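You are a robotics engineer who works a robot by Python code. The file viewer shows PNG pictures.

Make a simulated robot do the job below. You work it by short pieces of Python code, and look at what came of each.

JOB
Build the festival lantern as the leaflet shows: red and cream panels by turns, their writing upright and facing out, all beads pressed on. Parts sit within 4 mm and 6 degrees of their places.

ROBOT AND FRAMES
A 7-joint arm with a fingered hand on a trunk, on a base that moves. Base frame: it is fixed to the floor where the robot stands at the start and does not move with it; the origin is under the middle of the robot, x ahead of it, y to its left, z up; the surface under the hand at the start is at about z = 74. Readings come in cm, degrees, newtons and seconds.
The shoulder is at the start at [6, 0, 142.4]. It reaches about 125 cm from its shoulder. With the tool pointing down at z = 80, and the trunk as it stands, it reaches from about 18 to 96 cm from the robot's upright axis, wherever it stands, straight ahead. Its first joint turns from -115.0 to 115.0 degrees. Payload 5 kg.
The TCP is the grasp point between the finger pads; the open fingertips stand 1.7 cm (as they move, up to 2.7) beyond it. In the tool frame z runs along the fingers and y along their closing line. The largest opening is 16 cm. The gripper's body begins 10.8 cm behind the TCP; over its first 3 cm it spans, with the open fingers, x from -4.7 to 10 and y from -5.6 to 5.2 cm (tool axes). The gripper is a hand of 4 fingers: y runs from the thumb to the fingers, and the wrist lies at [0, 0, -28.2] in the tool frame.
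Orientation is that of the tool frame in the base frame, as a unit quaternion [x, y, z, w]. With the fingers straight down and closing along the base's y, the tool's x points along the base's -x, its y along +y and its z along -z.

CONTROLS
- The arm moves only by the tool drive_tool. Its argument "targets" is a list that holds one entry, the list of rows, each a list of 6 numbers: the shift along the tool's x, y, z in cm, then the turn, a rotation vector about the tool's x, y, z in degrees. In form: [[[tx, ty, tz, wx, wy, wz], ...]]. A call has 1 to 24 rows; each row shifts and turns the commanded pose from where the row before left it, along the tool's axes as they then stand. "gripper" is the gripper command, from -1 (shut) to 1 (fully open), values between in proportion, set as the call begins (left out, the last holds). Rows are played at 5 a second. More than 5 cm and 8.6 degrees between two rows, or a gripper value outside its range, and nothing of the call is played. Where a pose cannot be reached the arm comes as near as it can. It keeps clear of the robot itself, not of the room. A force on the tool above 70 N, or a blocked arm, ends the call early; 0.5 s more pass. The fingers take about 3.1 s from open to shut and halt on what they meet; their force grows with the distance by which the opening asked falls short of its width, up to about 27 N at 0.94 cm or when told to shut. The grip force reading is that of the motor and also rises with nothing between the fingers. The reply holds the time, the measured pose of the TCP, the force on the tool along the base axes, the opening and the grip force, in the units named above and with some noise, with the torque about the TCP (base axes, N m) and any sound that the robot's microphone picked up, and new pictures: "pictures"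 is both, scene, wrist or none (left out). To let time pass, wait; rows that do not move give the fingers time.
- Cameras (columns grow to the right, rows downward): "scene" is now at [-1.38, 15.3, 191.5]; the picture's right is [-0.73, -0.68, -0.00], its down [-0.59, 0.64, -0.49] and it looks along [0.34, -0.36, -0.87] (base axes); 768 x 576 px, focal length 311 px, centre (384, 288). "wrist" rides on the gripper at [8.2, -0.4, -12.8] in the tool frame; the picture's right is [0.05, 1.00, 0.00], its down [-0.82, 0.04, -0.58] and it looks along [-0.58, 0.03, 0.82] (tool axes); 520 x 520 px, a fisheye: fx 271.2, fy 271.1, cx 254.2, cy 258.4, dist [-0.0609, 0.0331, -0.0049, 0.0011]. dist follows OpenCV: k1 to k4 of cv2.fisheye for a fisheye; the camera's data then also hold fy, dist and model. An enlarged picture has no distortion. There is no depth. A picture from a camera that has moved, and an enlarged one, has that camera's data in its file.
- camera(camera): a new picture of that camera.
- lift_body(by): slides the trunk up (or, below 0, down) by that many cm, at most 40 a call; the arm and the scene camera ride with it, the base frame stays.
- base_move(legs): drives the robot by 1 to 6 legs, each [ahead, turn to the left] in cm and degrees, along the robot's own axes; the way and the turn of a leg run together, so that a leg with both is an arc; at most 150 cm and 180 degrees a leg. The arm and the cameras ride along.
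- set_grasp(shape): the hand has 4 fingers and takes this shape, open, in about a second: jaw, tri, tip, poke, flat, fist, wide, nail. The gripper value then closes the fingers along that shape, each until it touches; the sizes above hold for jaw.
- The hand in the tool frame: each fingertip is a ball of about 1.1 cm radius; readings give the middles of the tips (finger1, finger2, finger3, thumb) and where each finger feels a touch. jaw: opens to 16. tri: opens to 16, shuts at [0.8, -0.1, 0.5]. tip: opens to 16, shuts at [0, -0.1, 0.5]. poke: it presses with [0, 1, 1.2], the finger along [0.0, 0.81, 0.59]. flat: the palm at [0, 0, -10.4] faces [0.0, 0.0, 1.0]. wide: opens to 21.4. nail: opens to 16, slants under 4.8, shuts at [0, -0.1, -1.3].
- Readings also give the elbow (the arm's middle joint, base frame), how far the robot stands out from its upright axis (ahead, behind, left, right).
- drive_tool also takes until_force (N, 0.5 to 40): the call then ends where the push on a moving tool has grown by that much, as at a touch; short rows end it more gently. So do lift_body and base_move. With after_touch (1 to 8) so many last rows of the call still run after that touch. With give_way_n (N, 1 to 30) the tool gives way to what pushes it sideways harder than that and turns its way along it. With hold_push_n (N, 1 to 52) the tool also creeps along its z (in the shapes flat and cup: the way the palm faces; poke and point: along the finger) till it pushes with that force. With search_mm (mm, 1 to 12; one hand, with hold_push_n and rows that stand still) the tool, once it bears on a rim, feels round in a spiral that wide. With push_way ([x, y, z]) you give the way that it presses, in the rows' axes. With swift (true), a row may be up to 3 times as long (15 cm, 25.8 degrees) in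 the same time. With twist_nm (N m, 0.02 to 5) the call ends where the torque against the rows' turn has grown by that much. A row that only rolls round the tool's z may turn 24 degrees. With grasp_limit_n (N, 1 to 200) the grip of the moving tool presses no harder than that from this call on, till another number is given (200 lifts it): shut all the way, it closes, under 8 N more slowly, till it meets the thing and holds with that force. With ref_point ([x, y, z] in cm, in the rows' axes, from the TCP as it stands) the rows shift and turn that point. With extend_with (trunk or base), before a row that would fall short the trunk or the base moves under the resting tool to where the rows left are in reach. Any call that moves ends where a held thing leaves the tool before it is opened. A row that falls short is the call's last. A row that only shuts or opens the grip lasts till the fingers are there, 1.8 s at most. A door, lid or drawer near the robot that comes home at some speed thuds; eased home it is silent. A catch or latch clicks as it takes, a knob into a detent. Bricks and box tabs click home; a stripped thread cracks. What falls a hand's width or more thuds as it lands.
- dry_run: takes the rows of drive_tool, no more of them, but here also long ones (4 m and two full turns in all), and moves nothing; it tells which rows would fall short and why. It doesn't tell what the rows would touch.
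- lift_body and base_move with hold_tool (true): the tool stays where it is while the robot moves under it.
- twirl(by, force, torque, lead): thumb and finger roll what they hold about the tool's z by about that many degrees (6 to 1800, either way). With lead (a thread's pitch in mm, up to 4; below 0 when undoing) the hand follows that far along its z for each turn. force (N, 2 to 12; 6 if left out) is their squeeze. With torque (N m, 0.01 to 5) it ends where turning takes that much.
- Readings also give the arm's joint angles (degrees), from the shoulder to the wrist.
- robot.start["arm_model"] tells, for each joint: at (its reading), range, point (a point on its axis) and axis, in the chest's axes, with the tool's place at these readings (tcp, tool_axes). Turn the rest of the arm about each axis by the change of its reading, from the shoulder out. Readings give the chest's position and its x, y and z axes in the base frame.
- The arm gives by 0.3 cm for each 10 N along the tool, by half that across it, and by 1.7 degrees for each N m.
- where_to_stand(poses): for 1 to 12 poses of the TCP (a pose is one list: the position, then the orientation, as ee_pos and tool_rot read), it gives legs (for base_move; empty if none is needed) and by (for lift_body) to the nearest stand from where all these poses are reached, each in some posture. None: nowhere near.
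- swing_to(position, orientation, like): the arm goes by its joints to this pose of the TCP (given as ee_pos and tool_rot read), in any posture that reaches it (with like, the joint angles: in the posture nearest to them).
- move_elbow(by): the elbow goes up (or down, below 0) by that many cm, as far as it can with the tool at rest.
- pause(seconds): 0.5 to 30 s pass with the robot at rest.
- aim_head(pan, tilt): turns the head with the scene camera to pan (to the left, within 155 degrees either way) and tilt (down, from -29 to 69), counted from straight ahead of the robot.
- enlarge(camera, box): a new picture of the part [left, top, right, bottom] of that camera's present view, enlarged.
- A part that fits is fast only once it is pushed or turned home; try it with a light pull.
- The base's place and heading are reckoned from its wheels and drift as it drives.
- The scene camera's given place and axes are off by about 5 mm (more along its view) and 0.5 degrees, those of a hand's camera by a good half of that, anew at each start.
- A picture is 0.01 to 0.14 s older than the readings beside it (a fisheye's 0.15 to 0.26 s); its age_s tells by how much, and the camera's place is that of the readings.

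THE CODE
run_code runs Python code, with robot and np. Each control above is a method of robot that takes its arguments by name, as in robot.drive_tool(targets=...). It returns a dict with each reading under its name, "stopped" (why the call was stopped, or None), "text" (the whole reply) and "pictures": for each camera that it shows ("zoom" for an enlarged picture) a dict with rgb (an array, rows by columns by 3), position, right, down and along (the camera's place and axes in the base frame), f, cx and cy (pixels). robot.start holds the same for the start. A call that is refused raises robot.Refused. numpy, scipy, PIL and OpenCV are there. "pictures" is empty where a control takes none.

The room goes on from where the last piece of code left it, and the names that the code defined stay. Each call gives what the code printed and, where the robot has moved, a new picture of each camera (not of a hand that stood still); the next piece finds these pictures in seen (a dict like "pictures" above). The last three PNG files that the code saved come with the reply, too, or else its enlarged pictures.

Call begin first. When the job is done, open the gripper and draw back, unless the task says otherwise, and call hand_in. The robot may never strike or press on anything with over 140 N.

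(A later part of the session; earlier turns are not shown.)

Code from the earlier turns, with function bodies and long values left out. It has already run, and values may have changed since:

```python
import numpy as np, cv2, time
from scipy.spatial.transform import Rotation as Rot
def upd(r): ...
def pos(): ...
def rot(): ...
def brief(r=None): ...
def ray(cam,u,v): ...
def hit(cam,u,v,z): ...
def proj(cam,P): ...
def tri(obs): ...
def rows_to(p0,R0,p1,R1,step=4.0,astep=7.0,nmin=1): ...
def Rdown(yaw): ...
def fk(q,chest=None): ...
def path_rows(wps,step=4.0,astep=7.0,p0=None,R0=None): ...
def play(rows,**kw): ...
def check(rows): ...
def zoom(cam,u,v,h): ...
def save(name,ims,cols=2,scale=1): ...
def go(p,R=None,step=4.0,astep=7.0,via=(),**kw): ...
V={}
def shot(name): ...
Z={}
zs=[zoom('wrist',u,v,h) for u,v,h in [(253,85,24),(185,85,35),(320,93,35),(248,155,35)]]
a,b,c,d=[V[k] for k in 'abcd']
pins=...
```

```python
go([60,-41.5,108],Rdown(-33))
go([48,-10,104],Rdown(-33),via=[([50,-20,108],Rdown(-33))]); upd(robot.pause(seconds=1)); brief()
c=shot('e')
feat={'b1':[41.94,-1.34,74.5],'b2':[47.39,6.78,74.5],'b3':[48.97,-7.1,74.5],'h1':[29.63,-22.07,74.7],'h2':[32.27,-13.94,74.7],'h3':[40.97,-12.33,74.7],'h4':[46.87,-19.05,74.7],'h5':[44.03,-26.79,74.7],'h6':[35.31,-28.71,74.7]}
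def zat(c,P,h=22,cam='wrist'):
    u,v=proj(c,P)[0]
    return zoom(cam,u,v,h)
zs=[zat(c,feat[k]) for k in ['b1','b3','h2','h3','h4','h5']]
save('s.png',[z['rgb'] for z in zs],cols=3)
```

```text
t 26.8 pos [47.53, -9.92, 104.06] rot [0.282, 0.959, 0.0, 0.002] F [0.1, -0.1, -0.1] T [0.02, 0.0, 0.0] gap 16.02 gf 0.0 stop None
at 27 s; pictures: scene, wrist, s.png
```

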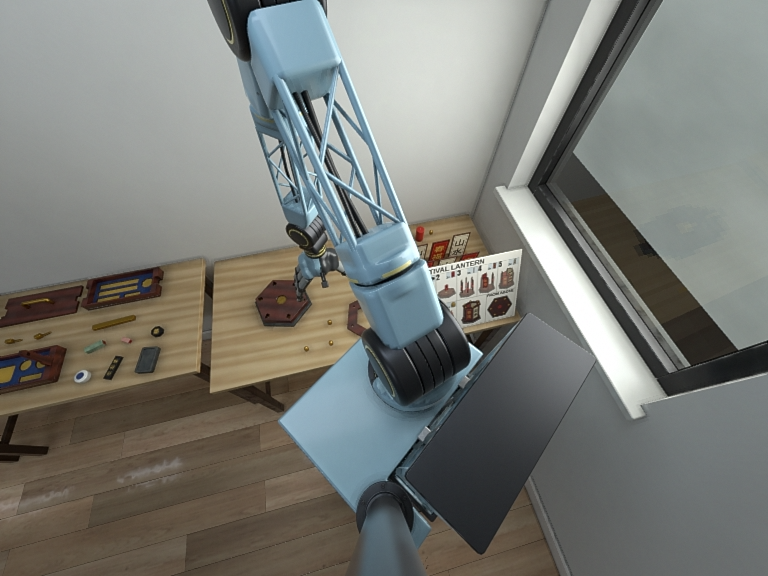

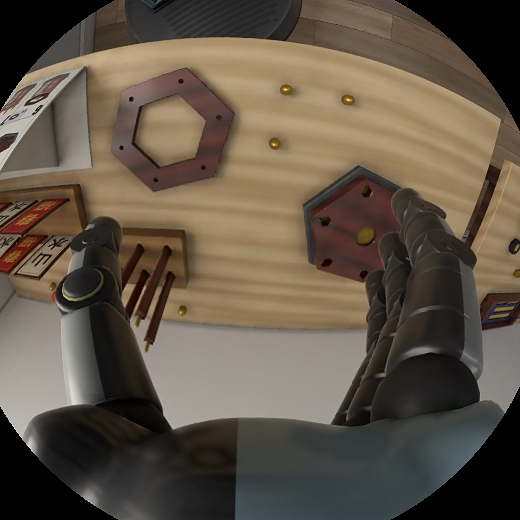

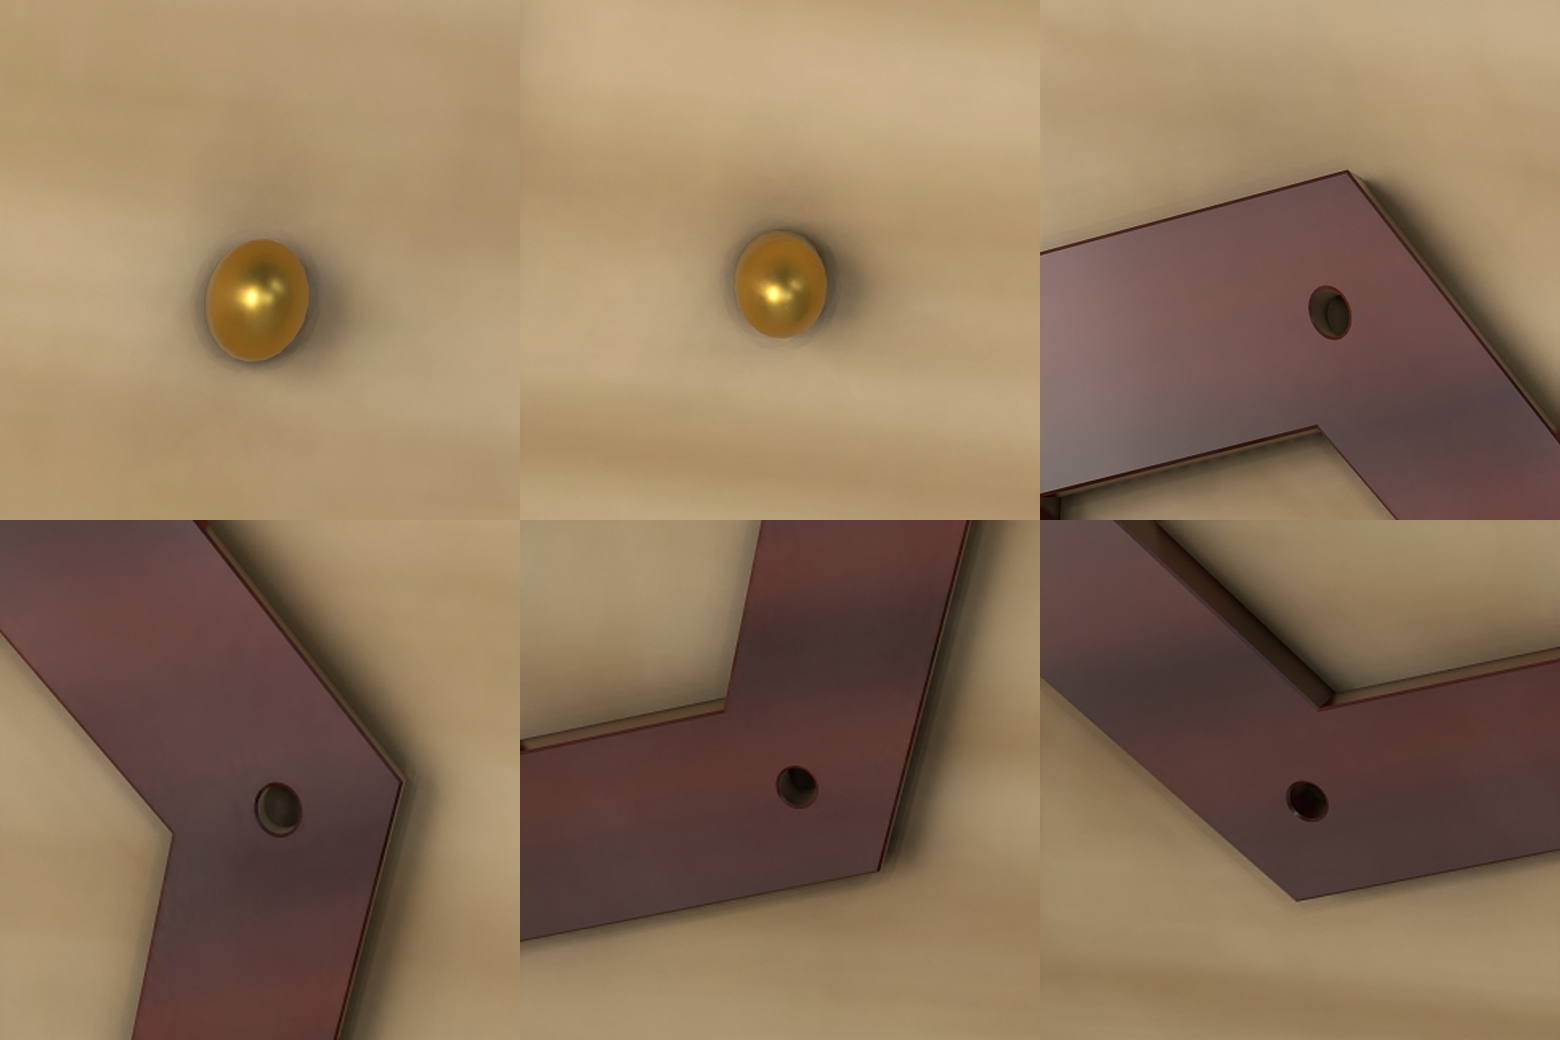

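```python
CAL=[]
def visible(c,P,m=24):
    u,v=proj(c,P)[0]
    if np.hypot(u-254,v-258)>255 or min(u,v)<m or max(u,v)>520-m or v>385: return False
    if v>165 and u>335: return False
    if v>195 and u<150: return False
    return True
def calview(keys=None):
    r=upd(robot.pause(seconds=1.0))
    c=robot.camera(camera='wrist')['pictures']['wrist']
    obs={k:zat(c,P,22) for k,P in feat.items() if visible(c,P)}
    CAL.append(dict(r={k:v for k,v in r.items() if k!='pictures'},c=c,obs=obs))
    print(len(CAL),r['ee_pos'],r['joint angles'],list(obs))
def Rt(yaw,ry=0,rx=0): return Rdown(yaw)@Rot.from_euler('yx',[ry,rx],degrees=True).as_matrix()
calview()
for p,R in [([46,-12,101],Rt(10)),([44,-8,104],Rt(55,15)),([44,-4,104],Rt(90,10)),([50,-12,104],Rt(20,25)),([50,-14,103],Rt(-70,0,12)),([42,-20,103],Rt(-110,10)),([40,-16,103],Rt(-160,0)),([42,-14,105],Rt(-200,15))]:
    try:
        go(p,R); calview()
    except Exception as e: print('skip',p,e)
```

```text
1 [47.53, -9.92, 104.07] [16.3, 40.1, 3.0, 136.4, -30.4, 3.8, -40.9] ['b1', 'b2', 'b3', 'h1', 'h2', 'h3', 'h4', 'h5', 'h6']
2 [46.09, -12.1, 100.71] [15.5, 44.3, -1.3, 136.2, -53.1, -1.0, -63.3] ['b1', 'b3', 'h1', 'h2', 'h3', 'h4', 'h5', 'h6']
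3 [44.18, -8.1, 104.04] [14.1, 41.8, 12.0, 136.5, -64.9, 23.0, -85.1] ['b1', 'b2', 'b3', 'h1', 'h2', 'h3', 'h4', 'h5', 'h6']
4 [44.1, -4.0, 103.98] [6.1, 40.4, 8.1, 142.2, -97.5, 15.8, -82.0] ['b1', 'b2', 'b3', 'h1', 'h2', 'h3', 'h4', 'h5', 'h6']
5 [50.08, -11.85, 103.91] [20.6, 48.6, 14.7, 117.6, -33.9, 43.1, -88.0] ['b1', 'b3', 'h1', 'h2', 'h3', 'h4', 'h5', 'h6']
6 [49.82, -14.05, 103.04] [8.8, 44.4, -5.7, 125.0, -7.2, 20.8, -26.3] ['b1', 'b2', 'b3', 'h1', 'h2', 'h3', 'h4', 'h5', 'h6']
7 [42.1, -20.1, 103.07] [47.2, 42.6, 12.6, 136.2, 8.7, 5.0, -26.5] ['b1', 'b3', 'h1', 'h2', 'h3', 'h4', 'h5', 'h6']
8 [40.1, -16.03, 103.02] [29.6, 40.9, 4.2, 142.3, 39.2, -3.7, 4.7] ['b1', 'b2', 'b3', 'h1', 'h2', 'h3', 'h4', 'h5', 'h6']
skip [42, -14, 105] would fall short: row 1 (row 1: joint 4 at its end (1 is at the shoulder); short by 1.6 cm and 20.0 degrees; the last pose is in reach with the trunk moved by 10.0 cm; with extend_with the robot looks for a place from which the rows are in reach)
fingertips at the last pose, as now bent (base frame): [[41.6, -23.4, 105.2], [38.9, -22.5, 104.4], [36.2, -21.5, 103.7], [45.1, -5.3, 104.6]]
at 49 s; pictures: scene, wrist, 159_zoom.png, 160_zoom.png, 161_zoom.png
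```

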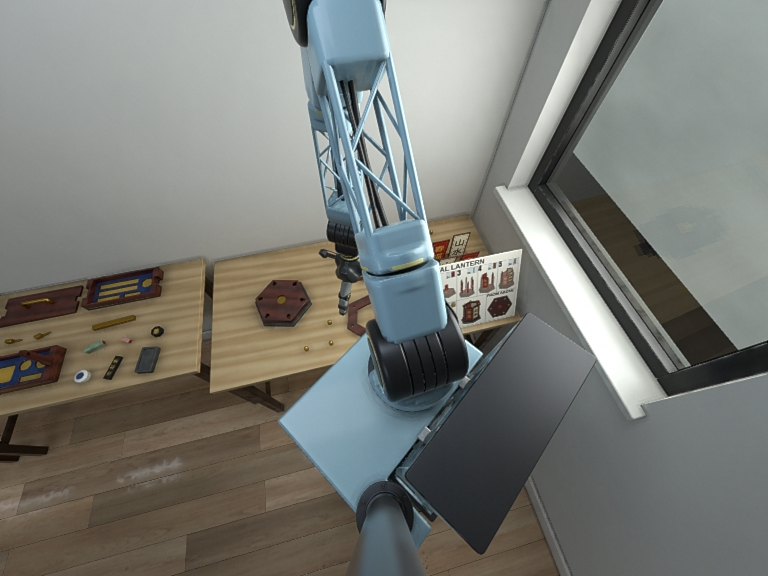

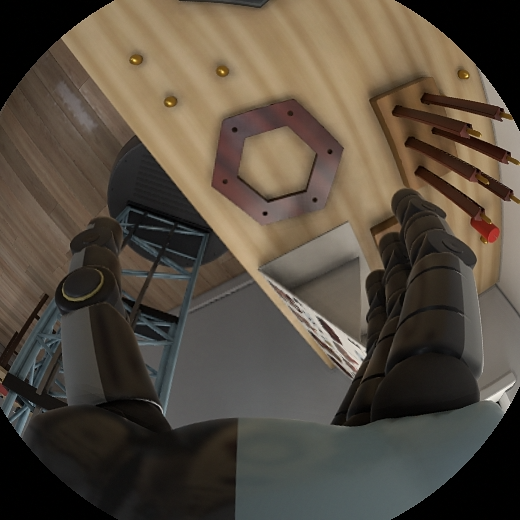

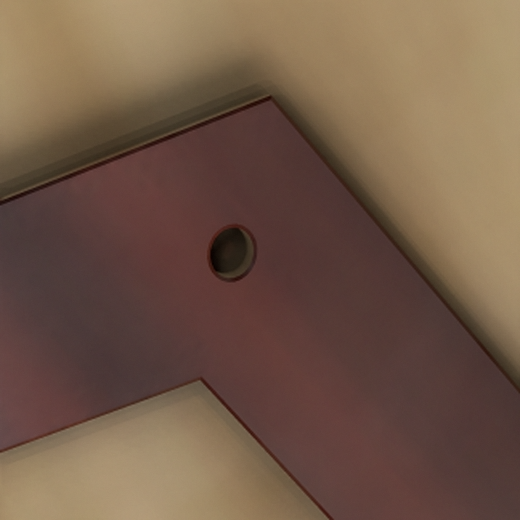

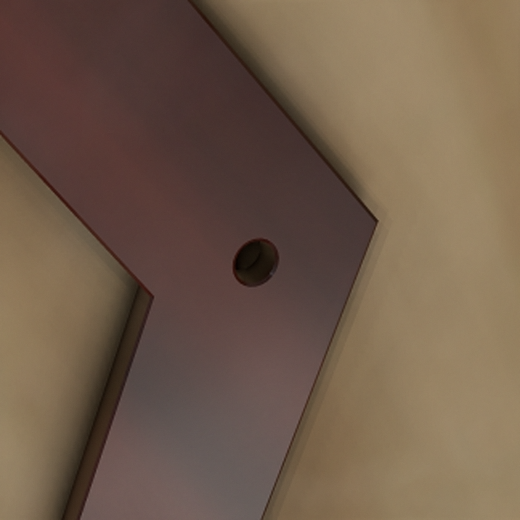

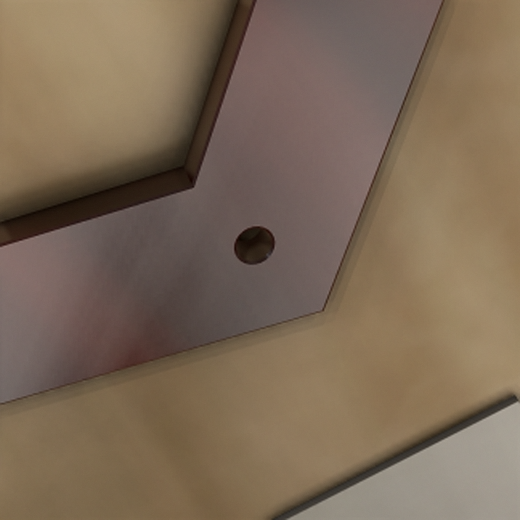

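```python
from scipy import ndimage as ndi
from scipy.optimize import least_squares
def rectify(cam,O,ex,ey,hw,hh=None,ppc=100):
    # image x along ex, image y (down) along ey, centred on O
    hh=hh or hw
    nx=int(2*hw*ppc);ny=int(2*hh*ppc)
    X,Y=np.meshgrid((np.arange(nx)-nx/2+.5)/ppc,(np.arange(ny)-ny/2+.5)/ppc)
    P=np.array(O,float)+X[...,None]*np.array(ex,float)+Y[...,None]*np.array(ey,float)
    uv=proj(cam,P.reshape(-1,3)).reshape(ny,nx,2).astype(np.float32)-0.5
    return cv2.remap(cam['rgb'],uv[...,0],uv[...,1],cv2.INTER_CUBIC)
def top(cam,O,hw,hh=None,ppc=100): return rectify(cam,O,[1,0,0],[0,-1,0],hw,hh,ppc)
def circfit(im,rs,ppc):
    g=cv2.GaussianBlur(im.astype(np.float32),(0,0),1.2)
    gx=np.stack([cv2.Sobel(g[...,i],cv2.CV_32F,1,0) for i in range(3)],-1);gy=np.stack([cv2.Sobel(g[...,i],cv2.CV_32F,0,1) for i in range(3)],-1)
    th=np.linspace(0,2*np.pi,72,endpoint=False);best=None
    for r in rs:
        acc=np.zeros(im.shape[:2],np.float32)
        for t in th:
            m=np.sqrt(np.sqrt(((gx*np.cos(t)+gy*np.sin(t))**2).sum(-1)))
            M=np.float32([[1,0,-r*ppc*np.cos(t)],[0,1,-r*ppc*np.sin(t)]])
            acc+=cv2.warpAffine(m,M,(im.shape[1],im.shape[0]))
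        acc=cv2.GaussianBlur(acc,(0,0),1.0)
        j,i=np.unravel_index(acc.argmax(),acc.shape)
        if best is None or acc[j,i]>best[0]: best=(acc[j,i],i,j,r)
    return best
tiles=[];OBS=[]
for n,cv in enumerate(CAL):
    for k in ['h1','h2','h3','h4','h5','h6']:
        z=cv['obs'][k];O=np.array(feat[k]);im=top(z,O,1.4,ppc=80)
        s,i,j,r=circfit(im,[0.40,0.43,0.46],80)
        P=O+np.array([(i+.5)/80-1.4,-((j+.5)/80-1.4),0]);uv=proj(z,P)[0]
        OBS.append((n,k,z,uv));im=im.copy();cv2.circle(im,(int(i),int(j)),int(r*80),(0,255,0),1);tiles.append(im)
save('s.png',tiles,cols=6,scale=0.8)
```

```text
at 49 s; pictures: s.png
```

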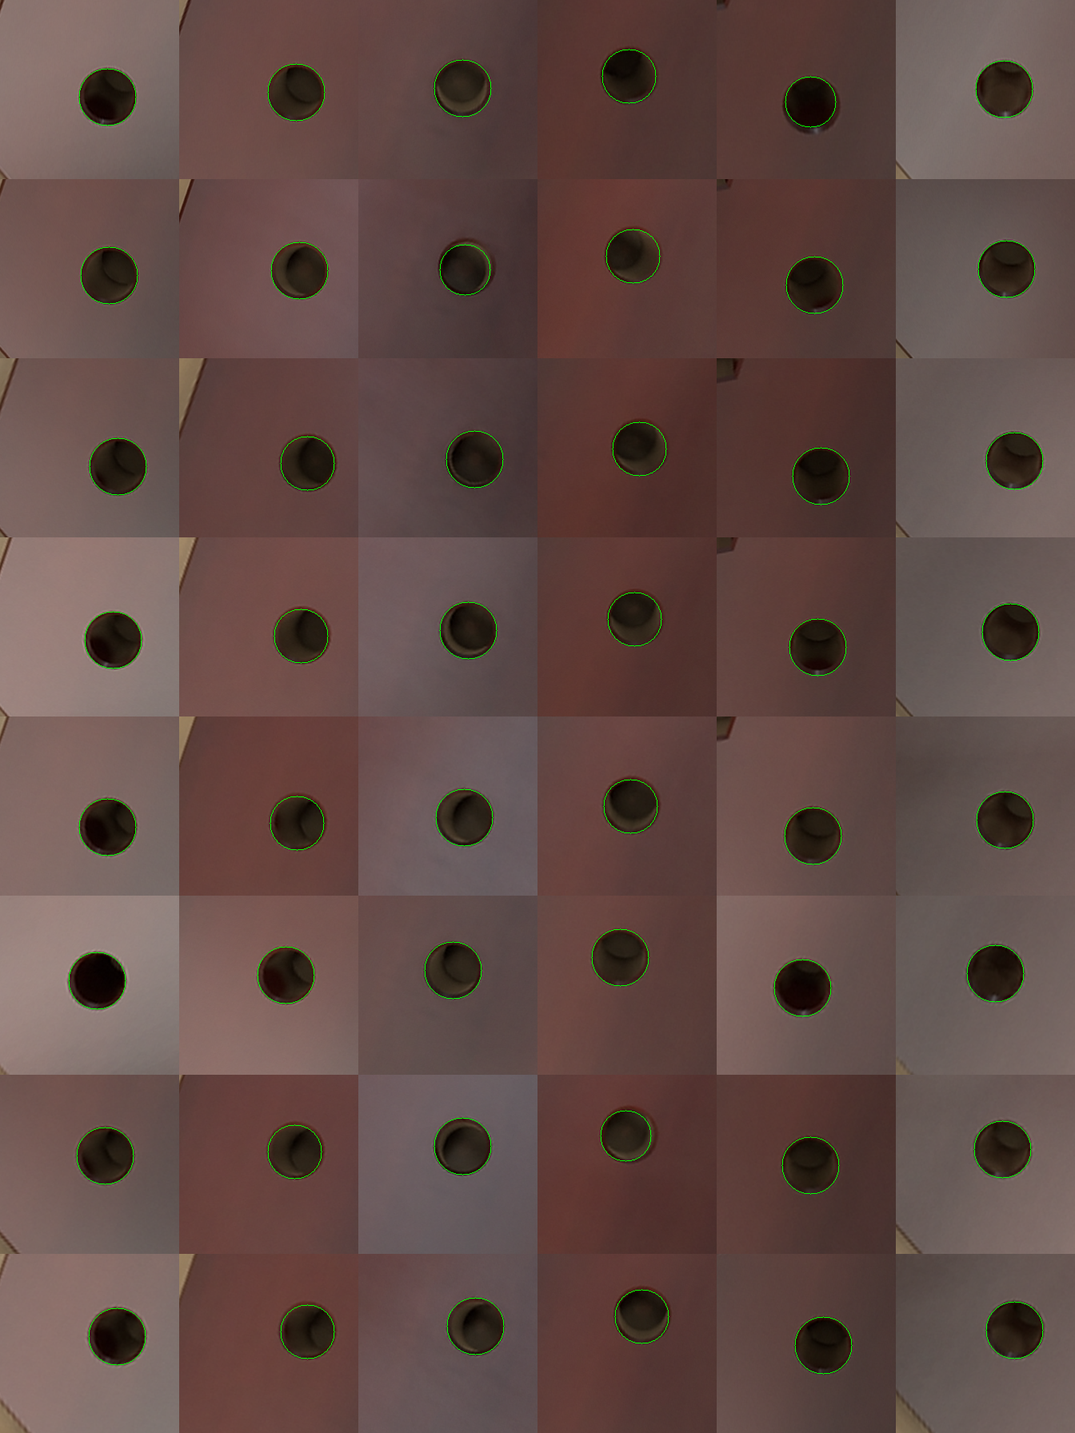

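```python
OBS=[]
for n,cv in enumerate(CAL):
    for k in ['h1','h2','h3','h4','h5','h6']:
        z=cv['obs'][k];O=np.array(feat[k]);im=top(z,O,1.4,ppc=80)
        s,i,j,r=circfit(im,[0.45],80)
        P=O+np.array([(i+.5)/80-1.4,-((j+.5)/80-1.4),0]);OBS.append((n,k,z,proj(z,P)[0]))
    for k in ['b1','b2','b3']:
        if k not in cv['obs']: continue
        z=cv['obs'][k];O=np.array(feat[k]);im=top(z,O,1.8,ppc=80)
        hsv=cv2.cvtColor(cv2.GaussianBlur(im,(0,0),1.5),cv2.COLOR_RGB2HSV)
        m=ndi.binary_fill_holes(ndi.binary_closing(hsv[...,1]>135,iterations=4));lab,nl=ndi.label(m)
        if nl==0: continue
        L=1+np.argmax(ndi.sum(m,lab,range(1,nl+1)));j,i=ndi.center_of_mass(lab==L)
        P=O+np.array([(i+.5)/80-1.8,-((j+.5)/80-1.8),0]);OBS.append((n,k,z,proj(z,P)[0]))
def corr(cam,x):
    C=np.array([cam['right'],cam['down'],cam['along']],float).T
    U,_,Vt=np.linalg.svd(C);C=U@Vt
    o=dict(cam);o['position']=np.array(cam['position'])+C@x[:3]
    C2=C@Rot.from_rotvec(np.radians(x[3:6])).as_matrix()
    o['right'],o['down'],o['along']=C2.T
    return o
keys=list(feat)
def resid(x,pri=True):
    out=[]
    for n,k,z,uv in OBS:
        c=corr(z,x[:6]);P=x[6+3*keys.index(k):9+3*keys.index(k)]
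        d=ray(c,*uv);v=P-c['position'];out+=list((v-d*(v@d))*(1 if k[0]=='h' else .5))
    if pri: out+=list(x[:3]*0.03/0.3)+list(x[3:6]*0.03/0.3)
    return np.array(out)
x0=np.r_[np.zeros(6),np.ravel([feat[k] for k in keys])]
sol=least_squares(resid,x0,loss='soft_l1',f_scale=0.05)
print(sol.x[:6]);print(sol.x[6:].reshape(-1,3))
rs=resid(sol.x,False).reshape(-1,3);print('rms',np.sqrt((rs**2).sum(1).mean()))
np.set_printoptions(precision=3)
for n in range(len(CAL)):
    idx=[i for i,o in enumerate(OBS) if o[0]==n];print(n,rs[idx].mean(0),rs[idx].std(0))
J=sol.jac;print('sd',np.sqrt(np.diag(np.linalg.inv(J.T@J)))[:9]*0.04)
H=sol.x[6:].reshape(-1,3)[3:];print(H.mean(0),np.linalg.norm(H-H.mean(0),axis=1),np.degrees(np.arctan2(*(H-H.mean(0))[:,1::-1].T)))
```

```text
[ 0.06 -0.06  0.09 -0.2   0.48 -0.82]
[[ 42.22  -1.35  74.99]
 [ 47.45   6.75  75.04]
 [ 49.21  -6.95  74.94]
 [ 30.33 -22.17  75.24]
 [ 32.97 -14.05  75.26]
 [ 41.31 -12.26  75.23]
 [ 47.04 -18.62  75.18]
 [ 44.4  -26.77  75.12]
 [ 36.04 -28.55  75.16]]
rms 0.0614180436384656
0 [-0.09   0.018 -0.005] [0.036 0.01  0.016]
1 [-0.012 -0.017  0.003] [0.007 0.013 0.005]
2 [-0.002  0.023  0.   ] [0.01  0.011 0.004]
3 [ 0.045 -0.005 -0.002] [0.011 0.01  0.008]
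4 [-0.008  0.018  0.001] [0.005 0.01  0.003]
5 [ 0.038 -0.089  0.014] [0.004 0.027 0.021]
6 [ 0.033  0.03  -0.007] [0.012 0.011 0.011]
7 [-0.032 -0.011  0.004] [0.014 0.015 0.004]
sd [0.091 0.105 0.077 0.132 0.108 0.137 0.045 0.079 0.282]
[ 38.681 -20.403  75.199] [8.535 8.548 8.553 8.546 8.561 8.562] [-168.017  131.963   72.097   12.066  -48.046 -107.997]
at 49 s; pictures: none, as the robot has not moved
```

```python
XC=sol.x[:6].copy()
def wcam():
    return corr(robot.camera(camera='wrist')['pictures']['wrist'],XC)
def wz(P,h=22,c=None):
    c=c or wcam()
    u,v=proj(c,P)[0]
    u=float(np.clip(u,h,520-h));v=float(np.clip(v,h,520-h))
    return corr(zoom('wrist',u,v,h),XC)
def settle(s=0.7): return upd(robot.pause(seconds=s))
go([60,-5,104],Rdown(-80))
go([74,0,97],Rdown(-10)); settle(); brief()
c=wcam(); B1=wz([70.4,0.1,77],85,c)
save('s.png',[top(B1,[70.4,0.1,77],13,ppc=40)])
```

```text
t 55.3 pos [73.88, -0.14, 96.81] rot [0.089, 0.996, 0.003, -0.002] F [-0.4, -0.1, 0.2] T [0.0, -0.01, 0.0] gap 16.02 gf 0.1 stop None
at 55 s; pictures: scene, wrist, s.png
```

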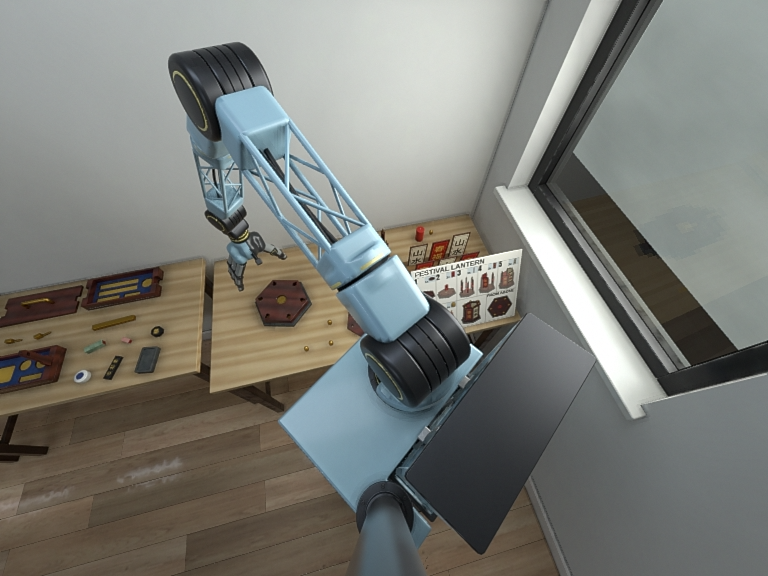

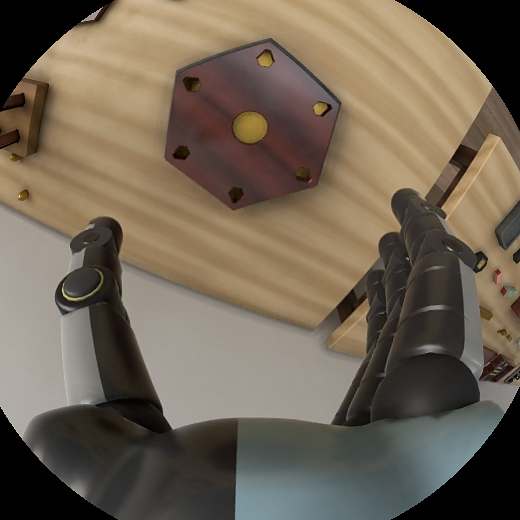

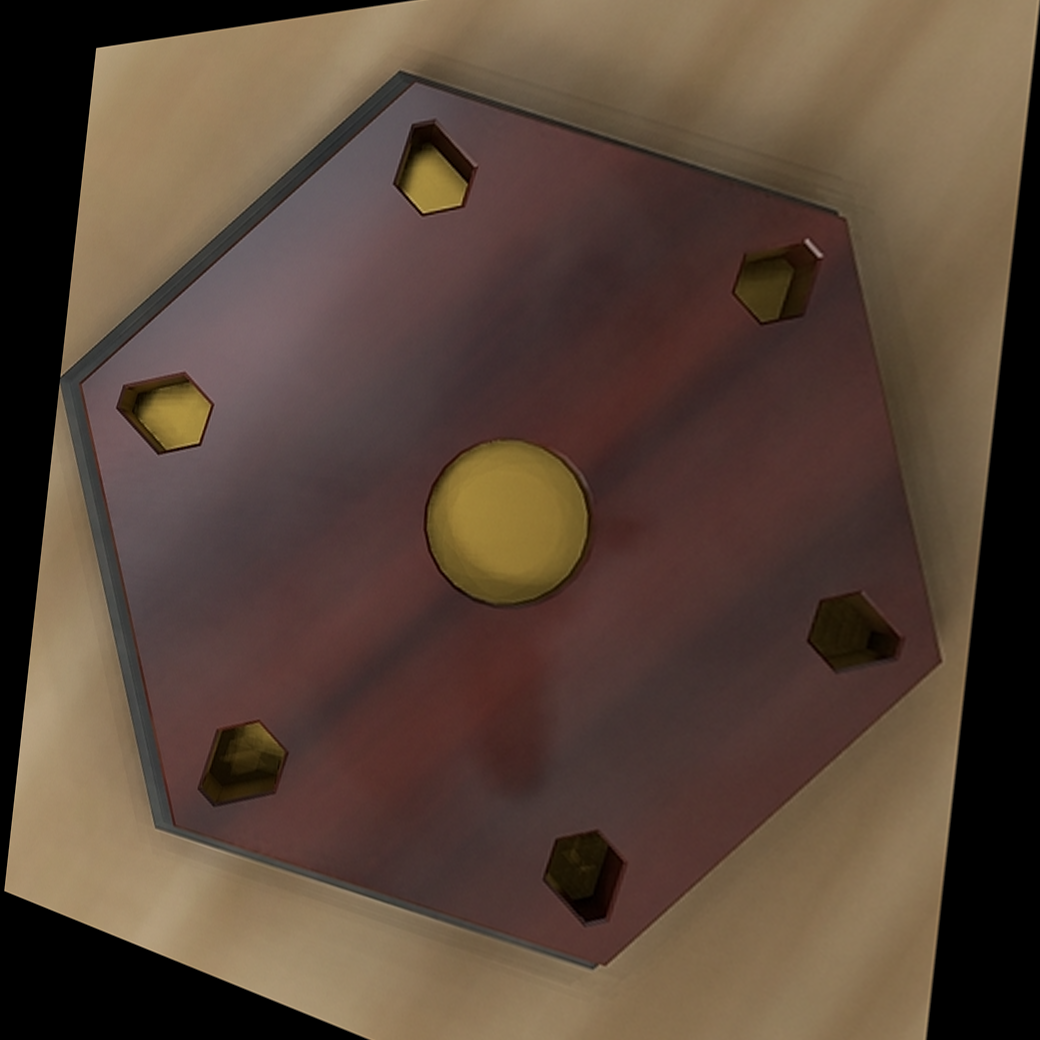

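```python
go([62,8,97],Rdown(90)); settle(); brief()
B2=wz([70.2,0,77],85)
go([70,-6,97],Rdown(-10))
go([76,-8,97],Rdown(-110)); settle(); brief()
B3=wz([70.2,0,77],85)
save('s.png',[top(B2,[70.4,0.1,77],13,ppc=40)])
save('s2.png',[top(B3,[70.4,0.1,77],13,ppc=40)])
print(B1['position'],B2['position'],B3['position'])
```

```text
t 59.5 pos [61.98, 7.75, 97.06] rot [-0.707, 0.707, -0.004, 0.003] F [0.3, 0.4, -0.5] T [0.03, 0.02, 0.01] gap 16.02 gf 0.1 stop None
t 67.1 pos [76.01, -7.73, 97.07] rot [0.818, 0.575, 0.002, 0.003] F [-0.2, -0.2, 0.1] T [0.01, 0.01, 0.01] gap 16.02 gf 0.0 stop None
[ 65.968   0.956 109.565] [ 62.335  -0.292 109.795] [ 78.294   0.123 109.826]
at 67 s; pictures: scene, wrist, s.png, s2.png
```

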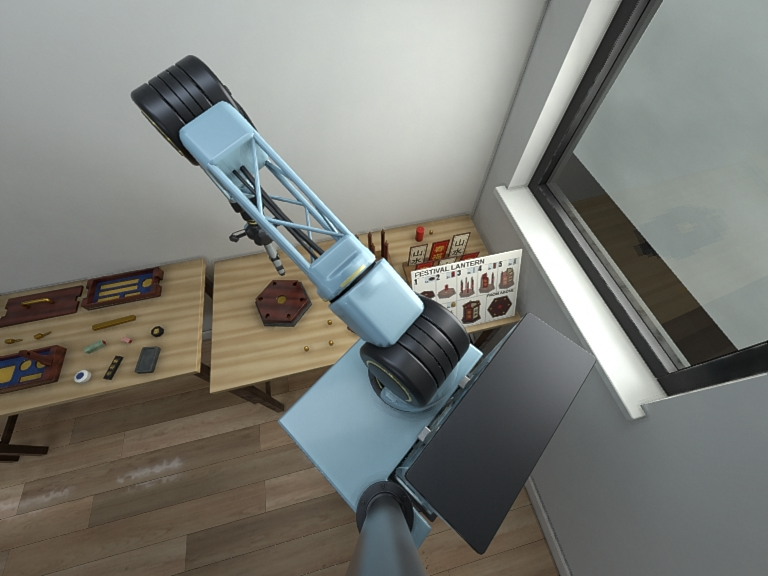

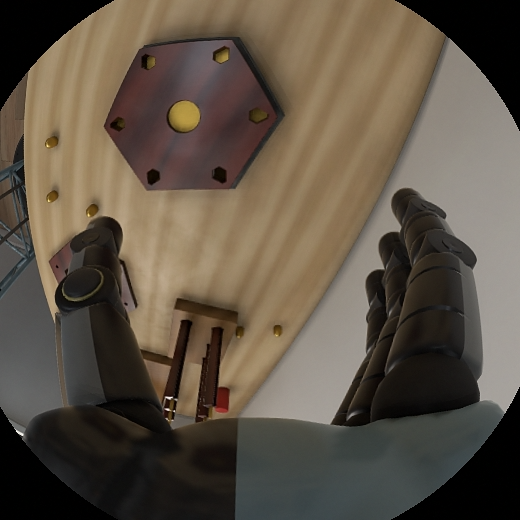

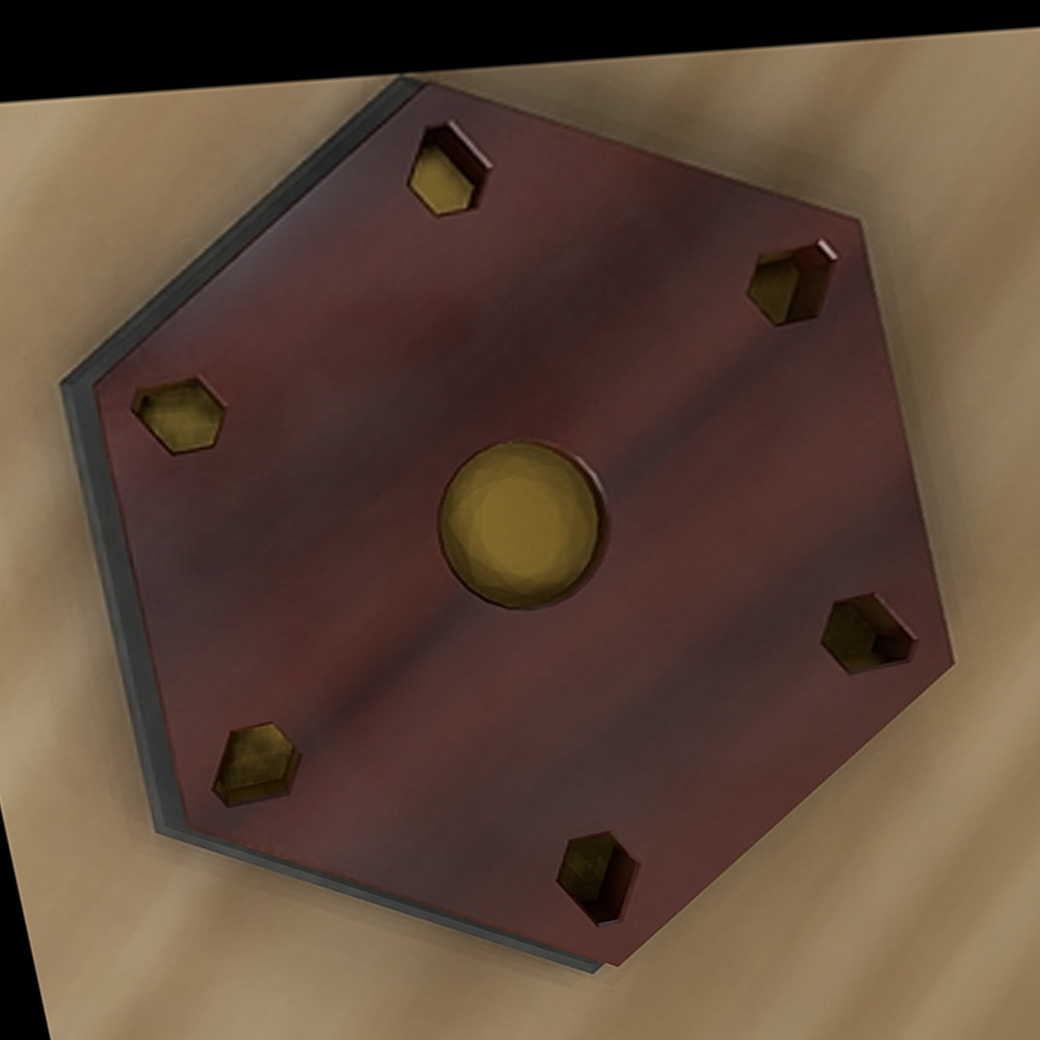

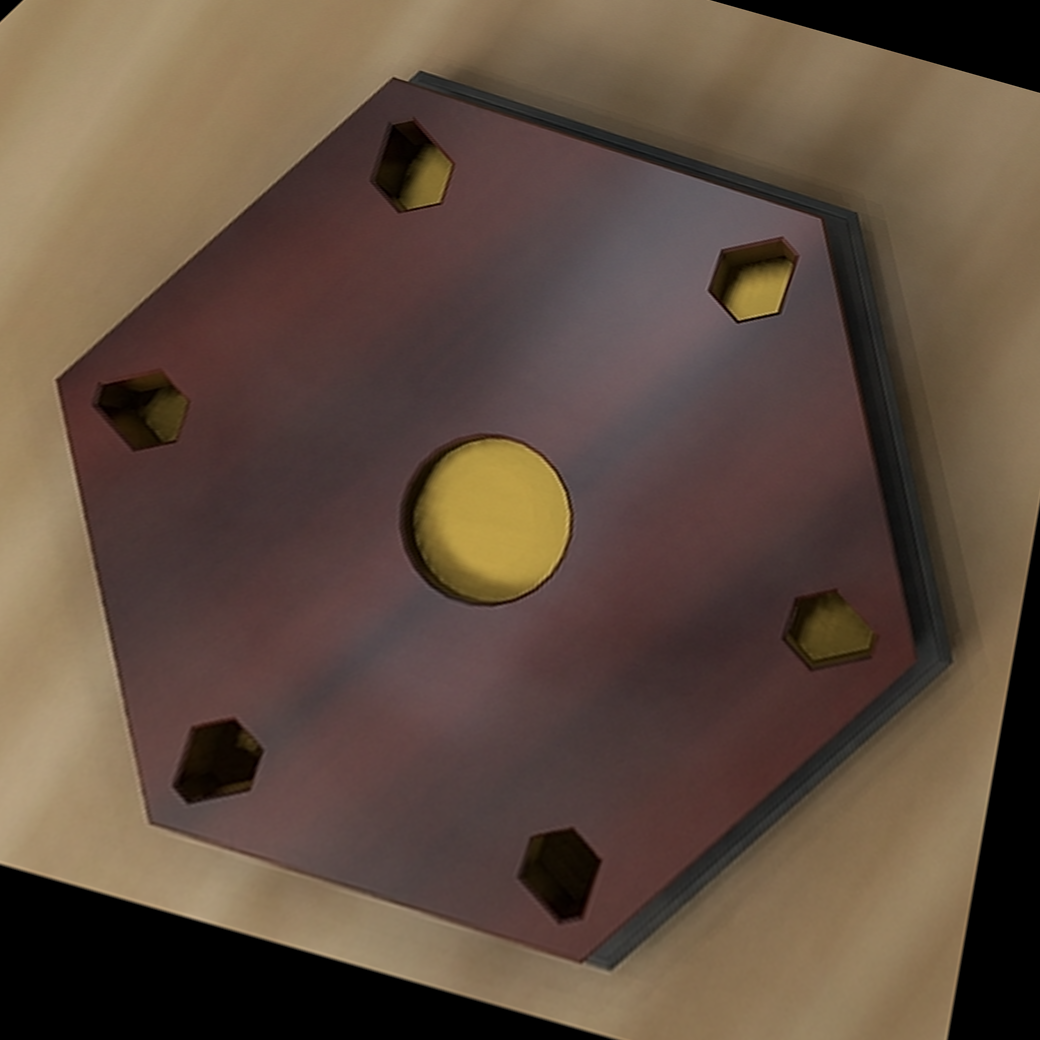

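```python
def toppt(cam,O,hw,ppc,i,j):
    P=np.array(O,float)+np.array([i/ppc-hw,-(j/ppc-hw),0]);u,v=proj(cam,P)[0];return (cam,u,v)
c1=[(415,83),(847,219),(941,659),(606,966),(175,826),(81,385)]
c2=[(428,82),(860,220),(955,662),(619,967),(188,828),(94,386)]
c3=[(393,78),(822,218),(916,658),(582,963),(150,823),(56,380)]
O=[70.4,0.1,77];Ps=[]
for a,b,c in zip(c1,c2,c3):
    P,res=tri([toppt(B1,O,13,40,*a),toppt(B2,O,13,40,*b),toppt(B3,O,13,40,*c)]);print(P,res);Ps.append(P)
Ps=np.array(Ps);BC=Ps.mean(0);print(BC,np.linalg.norm(Ps-BC,axis=1),np.degrees(np.arctan2(*(Ps-BC)[:,1::-1].T)))
def hv(a): a=np.radians(a);return np.array([np.cos(a),np.sin(a),0.])
def grid(im,ppc,step=0.5,col=(0,255,255)):
    im=np.ascontiguousarray(im).copy();h,w=im.shape[:2];o=im.copy()
    for k in range(-60,61):
        x=int(round(w/2+k*step*ppc));y=int(round(h/2+k*step*ppc))
        cv2.line(o,(x,0),(x,h),col if k else (255,255,255),1);cv2.line(o,(0,y),(w,y),col if k else (255,255,255),1)
    return cv2.addWeighted(im,0.7,o,0.3,0)
def bright(im,g=0.6): return (255*(im/255.)**g).astype(np.uint8)
c=wcam();ims=[]
for a in [42.2,102.2,-17.8]:
    P=BC+8.6*hv(a);z=wz(P,22,c)
    ims.append(grid(bright(rectify(z,P,hv(a-90),-hv(a),2,ppc=130)),130))
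Pp=np.array([52.46,-37.18,92.7]);zt=corr(Z['post_top'],XC)
ims.append(grid(bright(rectify(zt,Pp,hv(57),-hv(147),2,ppc=130)),130))
save('s.png',ims)
```

```text
[67.759 10.54  78.621] [0.076 0.075 0.065]
[77.958  7.229 78.759] [0.071 0.074 0.02 ]
[80.183 -3.194 78.772] [0.083 0.101 0.033]
[ 72.266 -10.442  78.713] [0.064 0.082 0.046]
[62.064 -7.115 78.789] [0.067 0.097 0.054]
[59.843  3.332 78.775] [0.06  0.096 0.08 ]
[70.012  0.058 78.738] [10.721 10.703 10.678 10.74  10.707 10.684] [ 102.131   42.066  -17.733  -77.885 -137.932  162.154]
at 67 s; pictures: s.png
```

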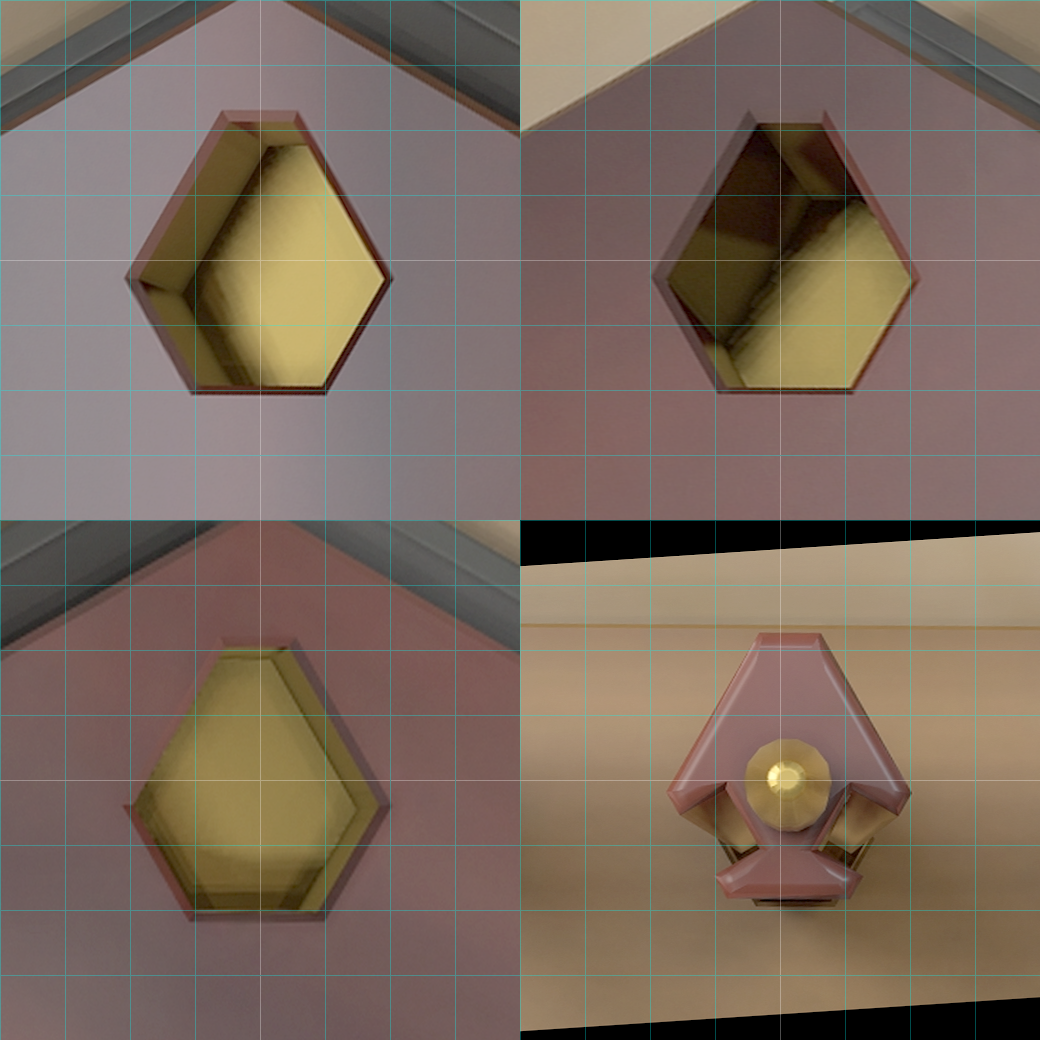

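```python
TH0=42.13
go([68,-14,108],Rdown(-60)); 
r=upd(robot.set_grasp(shape='tip'));print(r['text'])
ims=[];sims=[]
def grip(g,n=1,**kw):
    return upd(robot.drive_tool(targets=[[[0,0,0,0,0,0]]*n],gripper=float(g),**kw))
for g in [0,-0.5,-0.75,-1]:
    r=grip(g);r=settle(0.5);print(g,r['finger_gap'],r['fingertips'],r['grip_force'])
    ims.append(wcam()['rgb'])
sc=robot.camera(camera='scene')['pictures']['scene']
u,v=proj(sc,pos()+[0,0,6])[0];z=zoom('scene',u,v,45)
save('s.png',ims);save('s2.png',[z['rgb']])
```

```text
t: 70.2
ee_pos: [68.26, -13.83, 107.87]
tool_rot: [0.502, 0.865, -0.001, 0.0]
wrist_force: [0.0, 0.4, -0.3]
wrist_torque: [0.01, -0.01, 0.0]
finger_gap: 16.02
grip_force: 0.1
shape: tip
fingertips: [[2.99, 12.32, -1.27], [0.0, 8.98, 0.64], [-2.98, 12.4, -1.3], [0.03, -9.24, 0.5]]
joint angles: [11.9, 44.9, -0.9, 107.0, 1.2, 28.2, -43.4]
elbow: [43.54, -7.86, 174.68]
trunk travel left (down, up): [-77.9, 21.1]
robot x, y, heading: [0.27, -0.16, -0.0]
stands out: [82.2, 31.0, 35.0, 35.0]
chest position: [0.03, 0.0, 142.37]
chest axes: [[1.0, 0.0, -0.0001], [0.0, 1.0, 0.0], [0.0001, 0.0, 1.0]]
head pan, tilt: [-47.2, 60.5]
0 7.92 [[3.04, 12.5, -1.48], [0.01, 4.97, 0.6], [-2.99, 12.51, -1.51], [0.03, -5.26, 0.43]] 0.0
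-0.5 3.86 [[2.94, 12.44, -1.5], [0.08, 2.94, 0.58], [-2.88, 11.73, -0.87], [0.0, -3.2, 0.43]] 0.2
-0.75 2.07 [[2.95, 12.47, -1.54], [0.06, 2.08, 0.53], [-2.97, 12.45, -1.36], [-0.02, -2.25, 0.45]] 0.1
-1 0.0 [[2.96, 10.66, -0.13], [0.0, 0.75, 0.52], [-3.0, 10.6, -0.07], [-0.01, -0.88, 0.3]] 27.2
at 79 s; pictures: scene, wrist, s.png, s2.png
```

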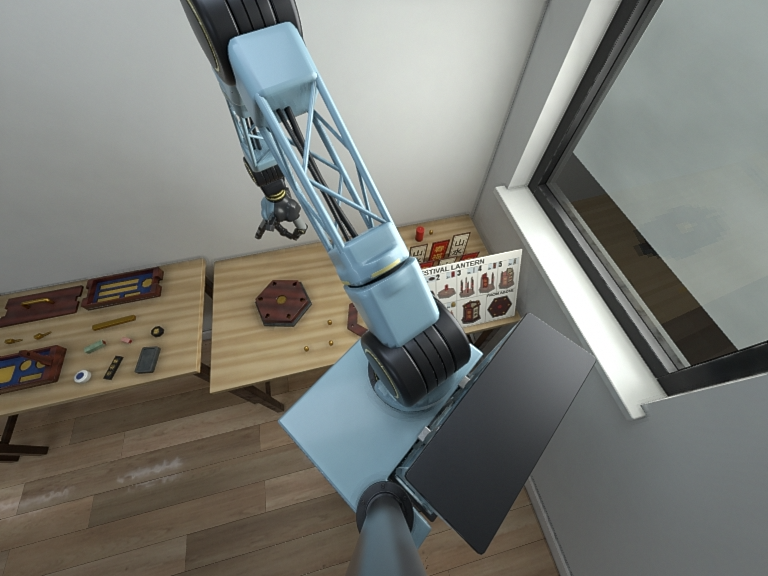

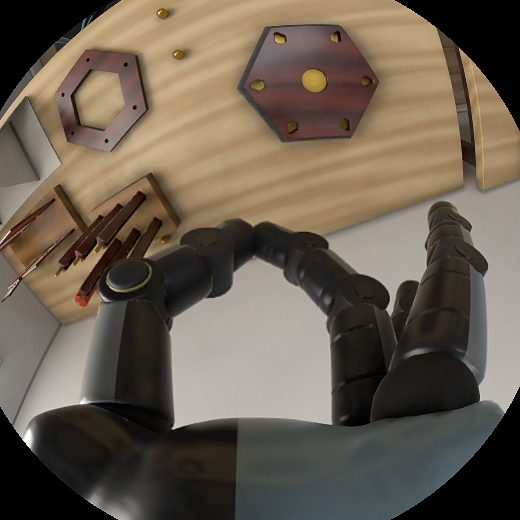

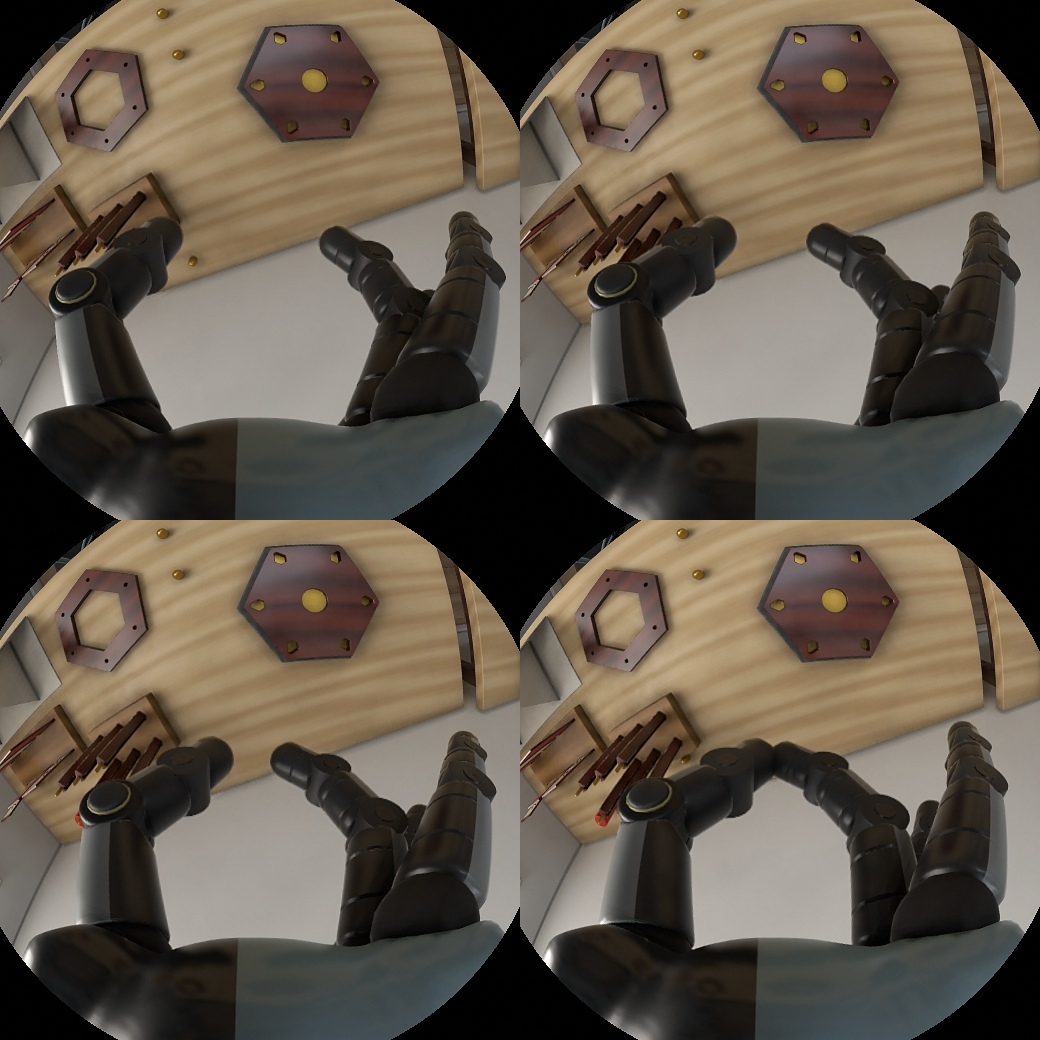

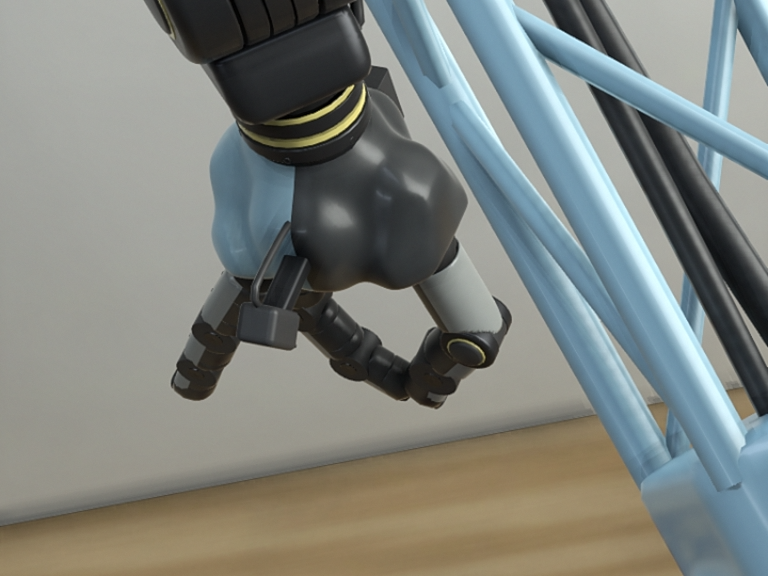

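```python
def toolview(c=None,hw=9,hh=6,zc=-3,ppc=55,xo=0):
    c=c or wcam();R=rot()
    return rectify(c,pos()+R@np.array([xo,0,zc]),R[:,1],R[:,2],hw,hh,ppc)
r=grip(-0.75);r=settle(1.0);print(r['text'])
c=wcam();z=wz(pos()+rot()@[0,0,-1.5],150,c)
im=grid(bright(toolview(z),0.5),55,1.0)
save('s.png',[im])
```

```text
t: 81.5
ee_pos: [68.26, -13.83, 107.87]
tool_rot: [0.502, 0.865, -0.002, -0.001]
wrist_force: [-0.7, 0.3, 0.6]
mean force: [-0.14, -0.02, 0.07]
wrist_torque: [-0.01, -0.02, -0.02]
finger_gap: 1.89
grip_force: 0.1
shape: tip
fingertips: [[2.97, 12.44, -1.48], [-0.02, 1.95, 0.61], [-2.98, 12.32, -1.28], [0.04, -2.19, 0.48]]
joint angles: [11.9, 44.9, -0.9, 107.0, 1.1, 28.2, -43.4]
elbow: [43.54, -7.92, 174.28]
trunk travel left (down, up): [-77.9, 21.1]
robot x, y, heading: [0.27, -0.16, -0.0]
stands out: [82.2, 31.0, 35.0, 35.0]
chest position: [0.04, 0.0, 142.37]
chest axes: [[1.0, 0.0, -0.0001], [0.0, 1.0, 0.0], [0.0001, 0.0, 1.0]]
head pan, tilt: [-47.2, 60.5]
at 81 s; pictures: scene, wrist, s.png
```

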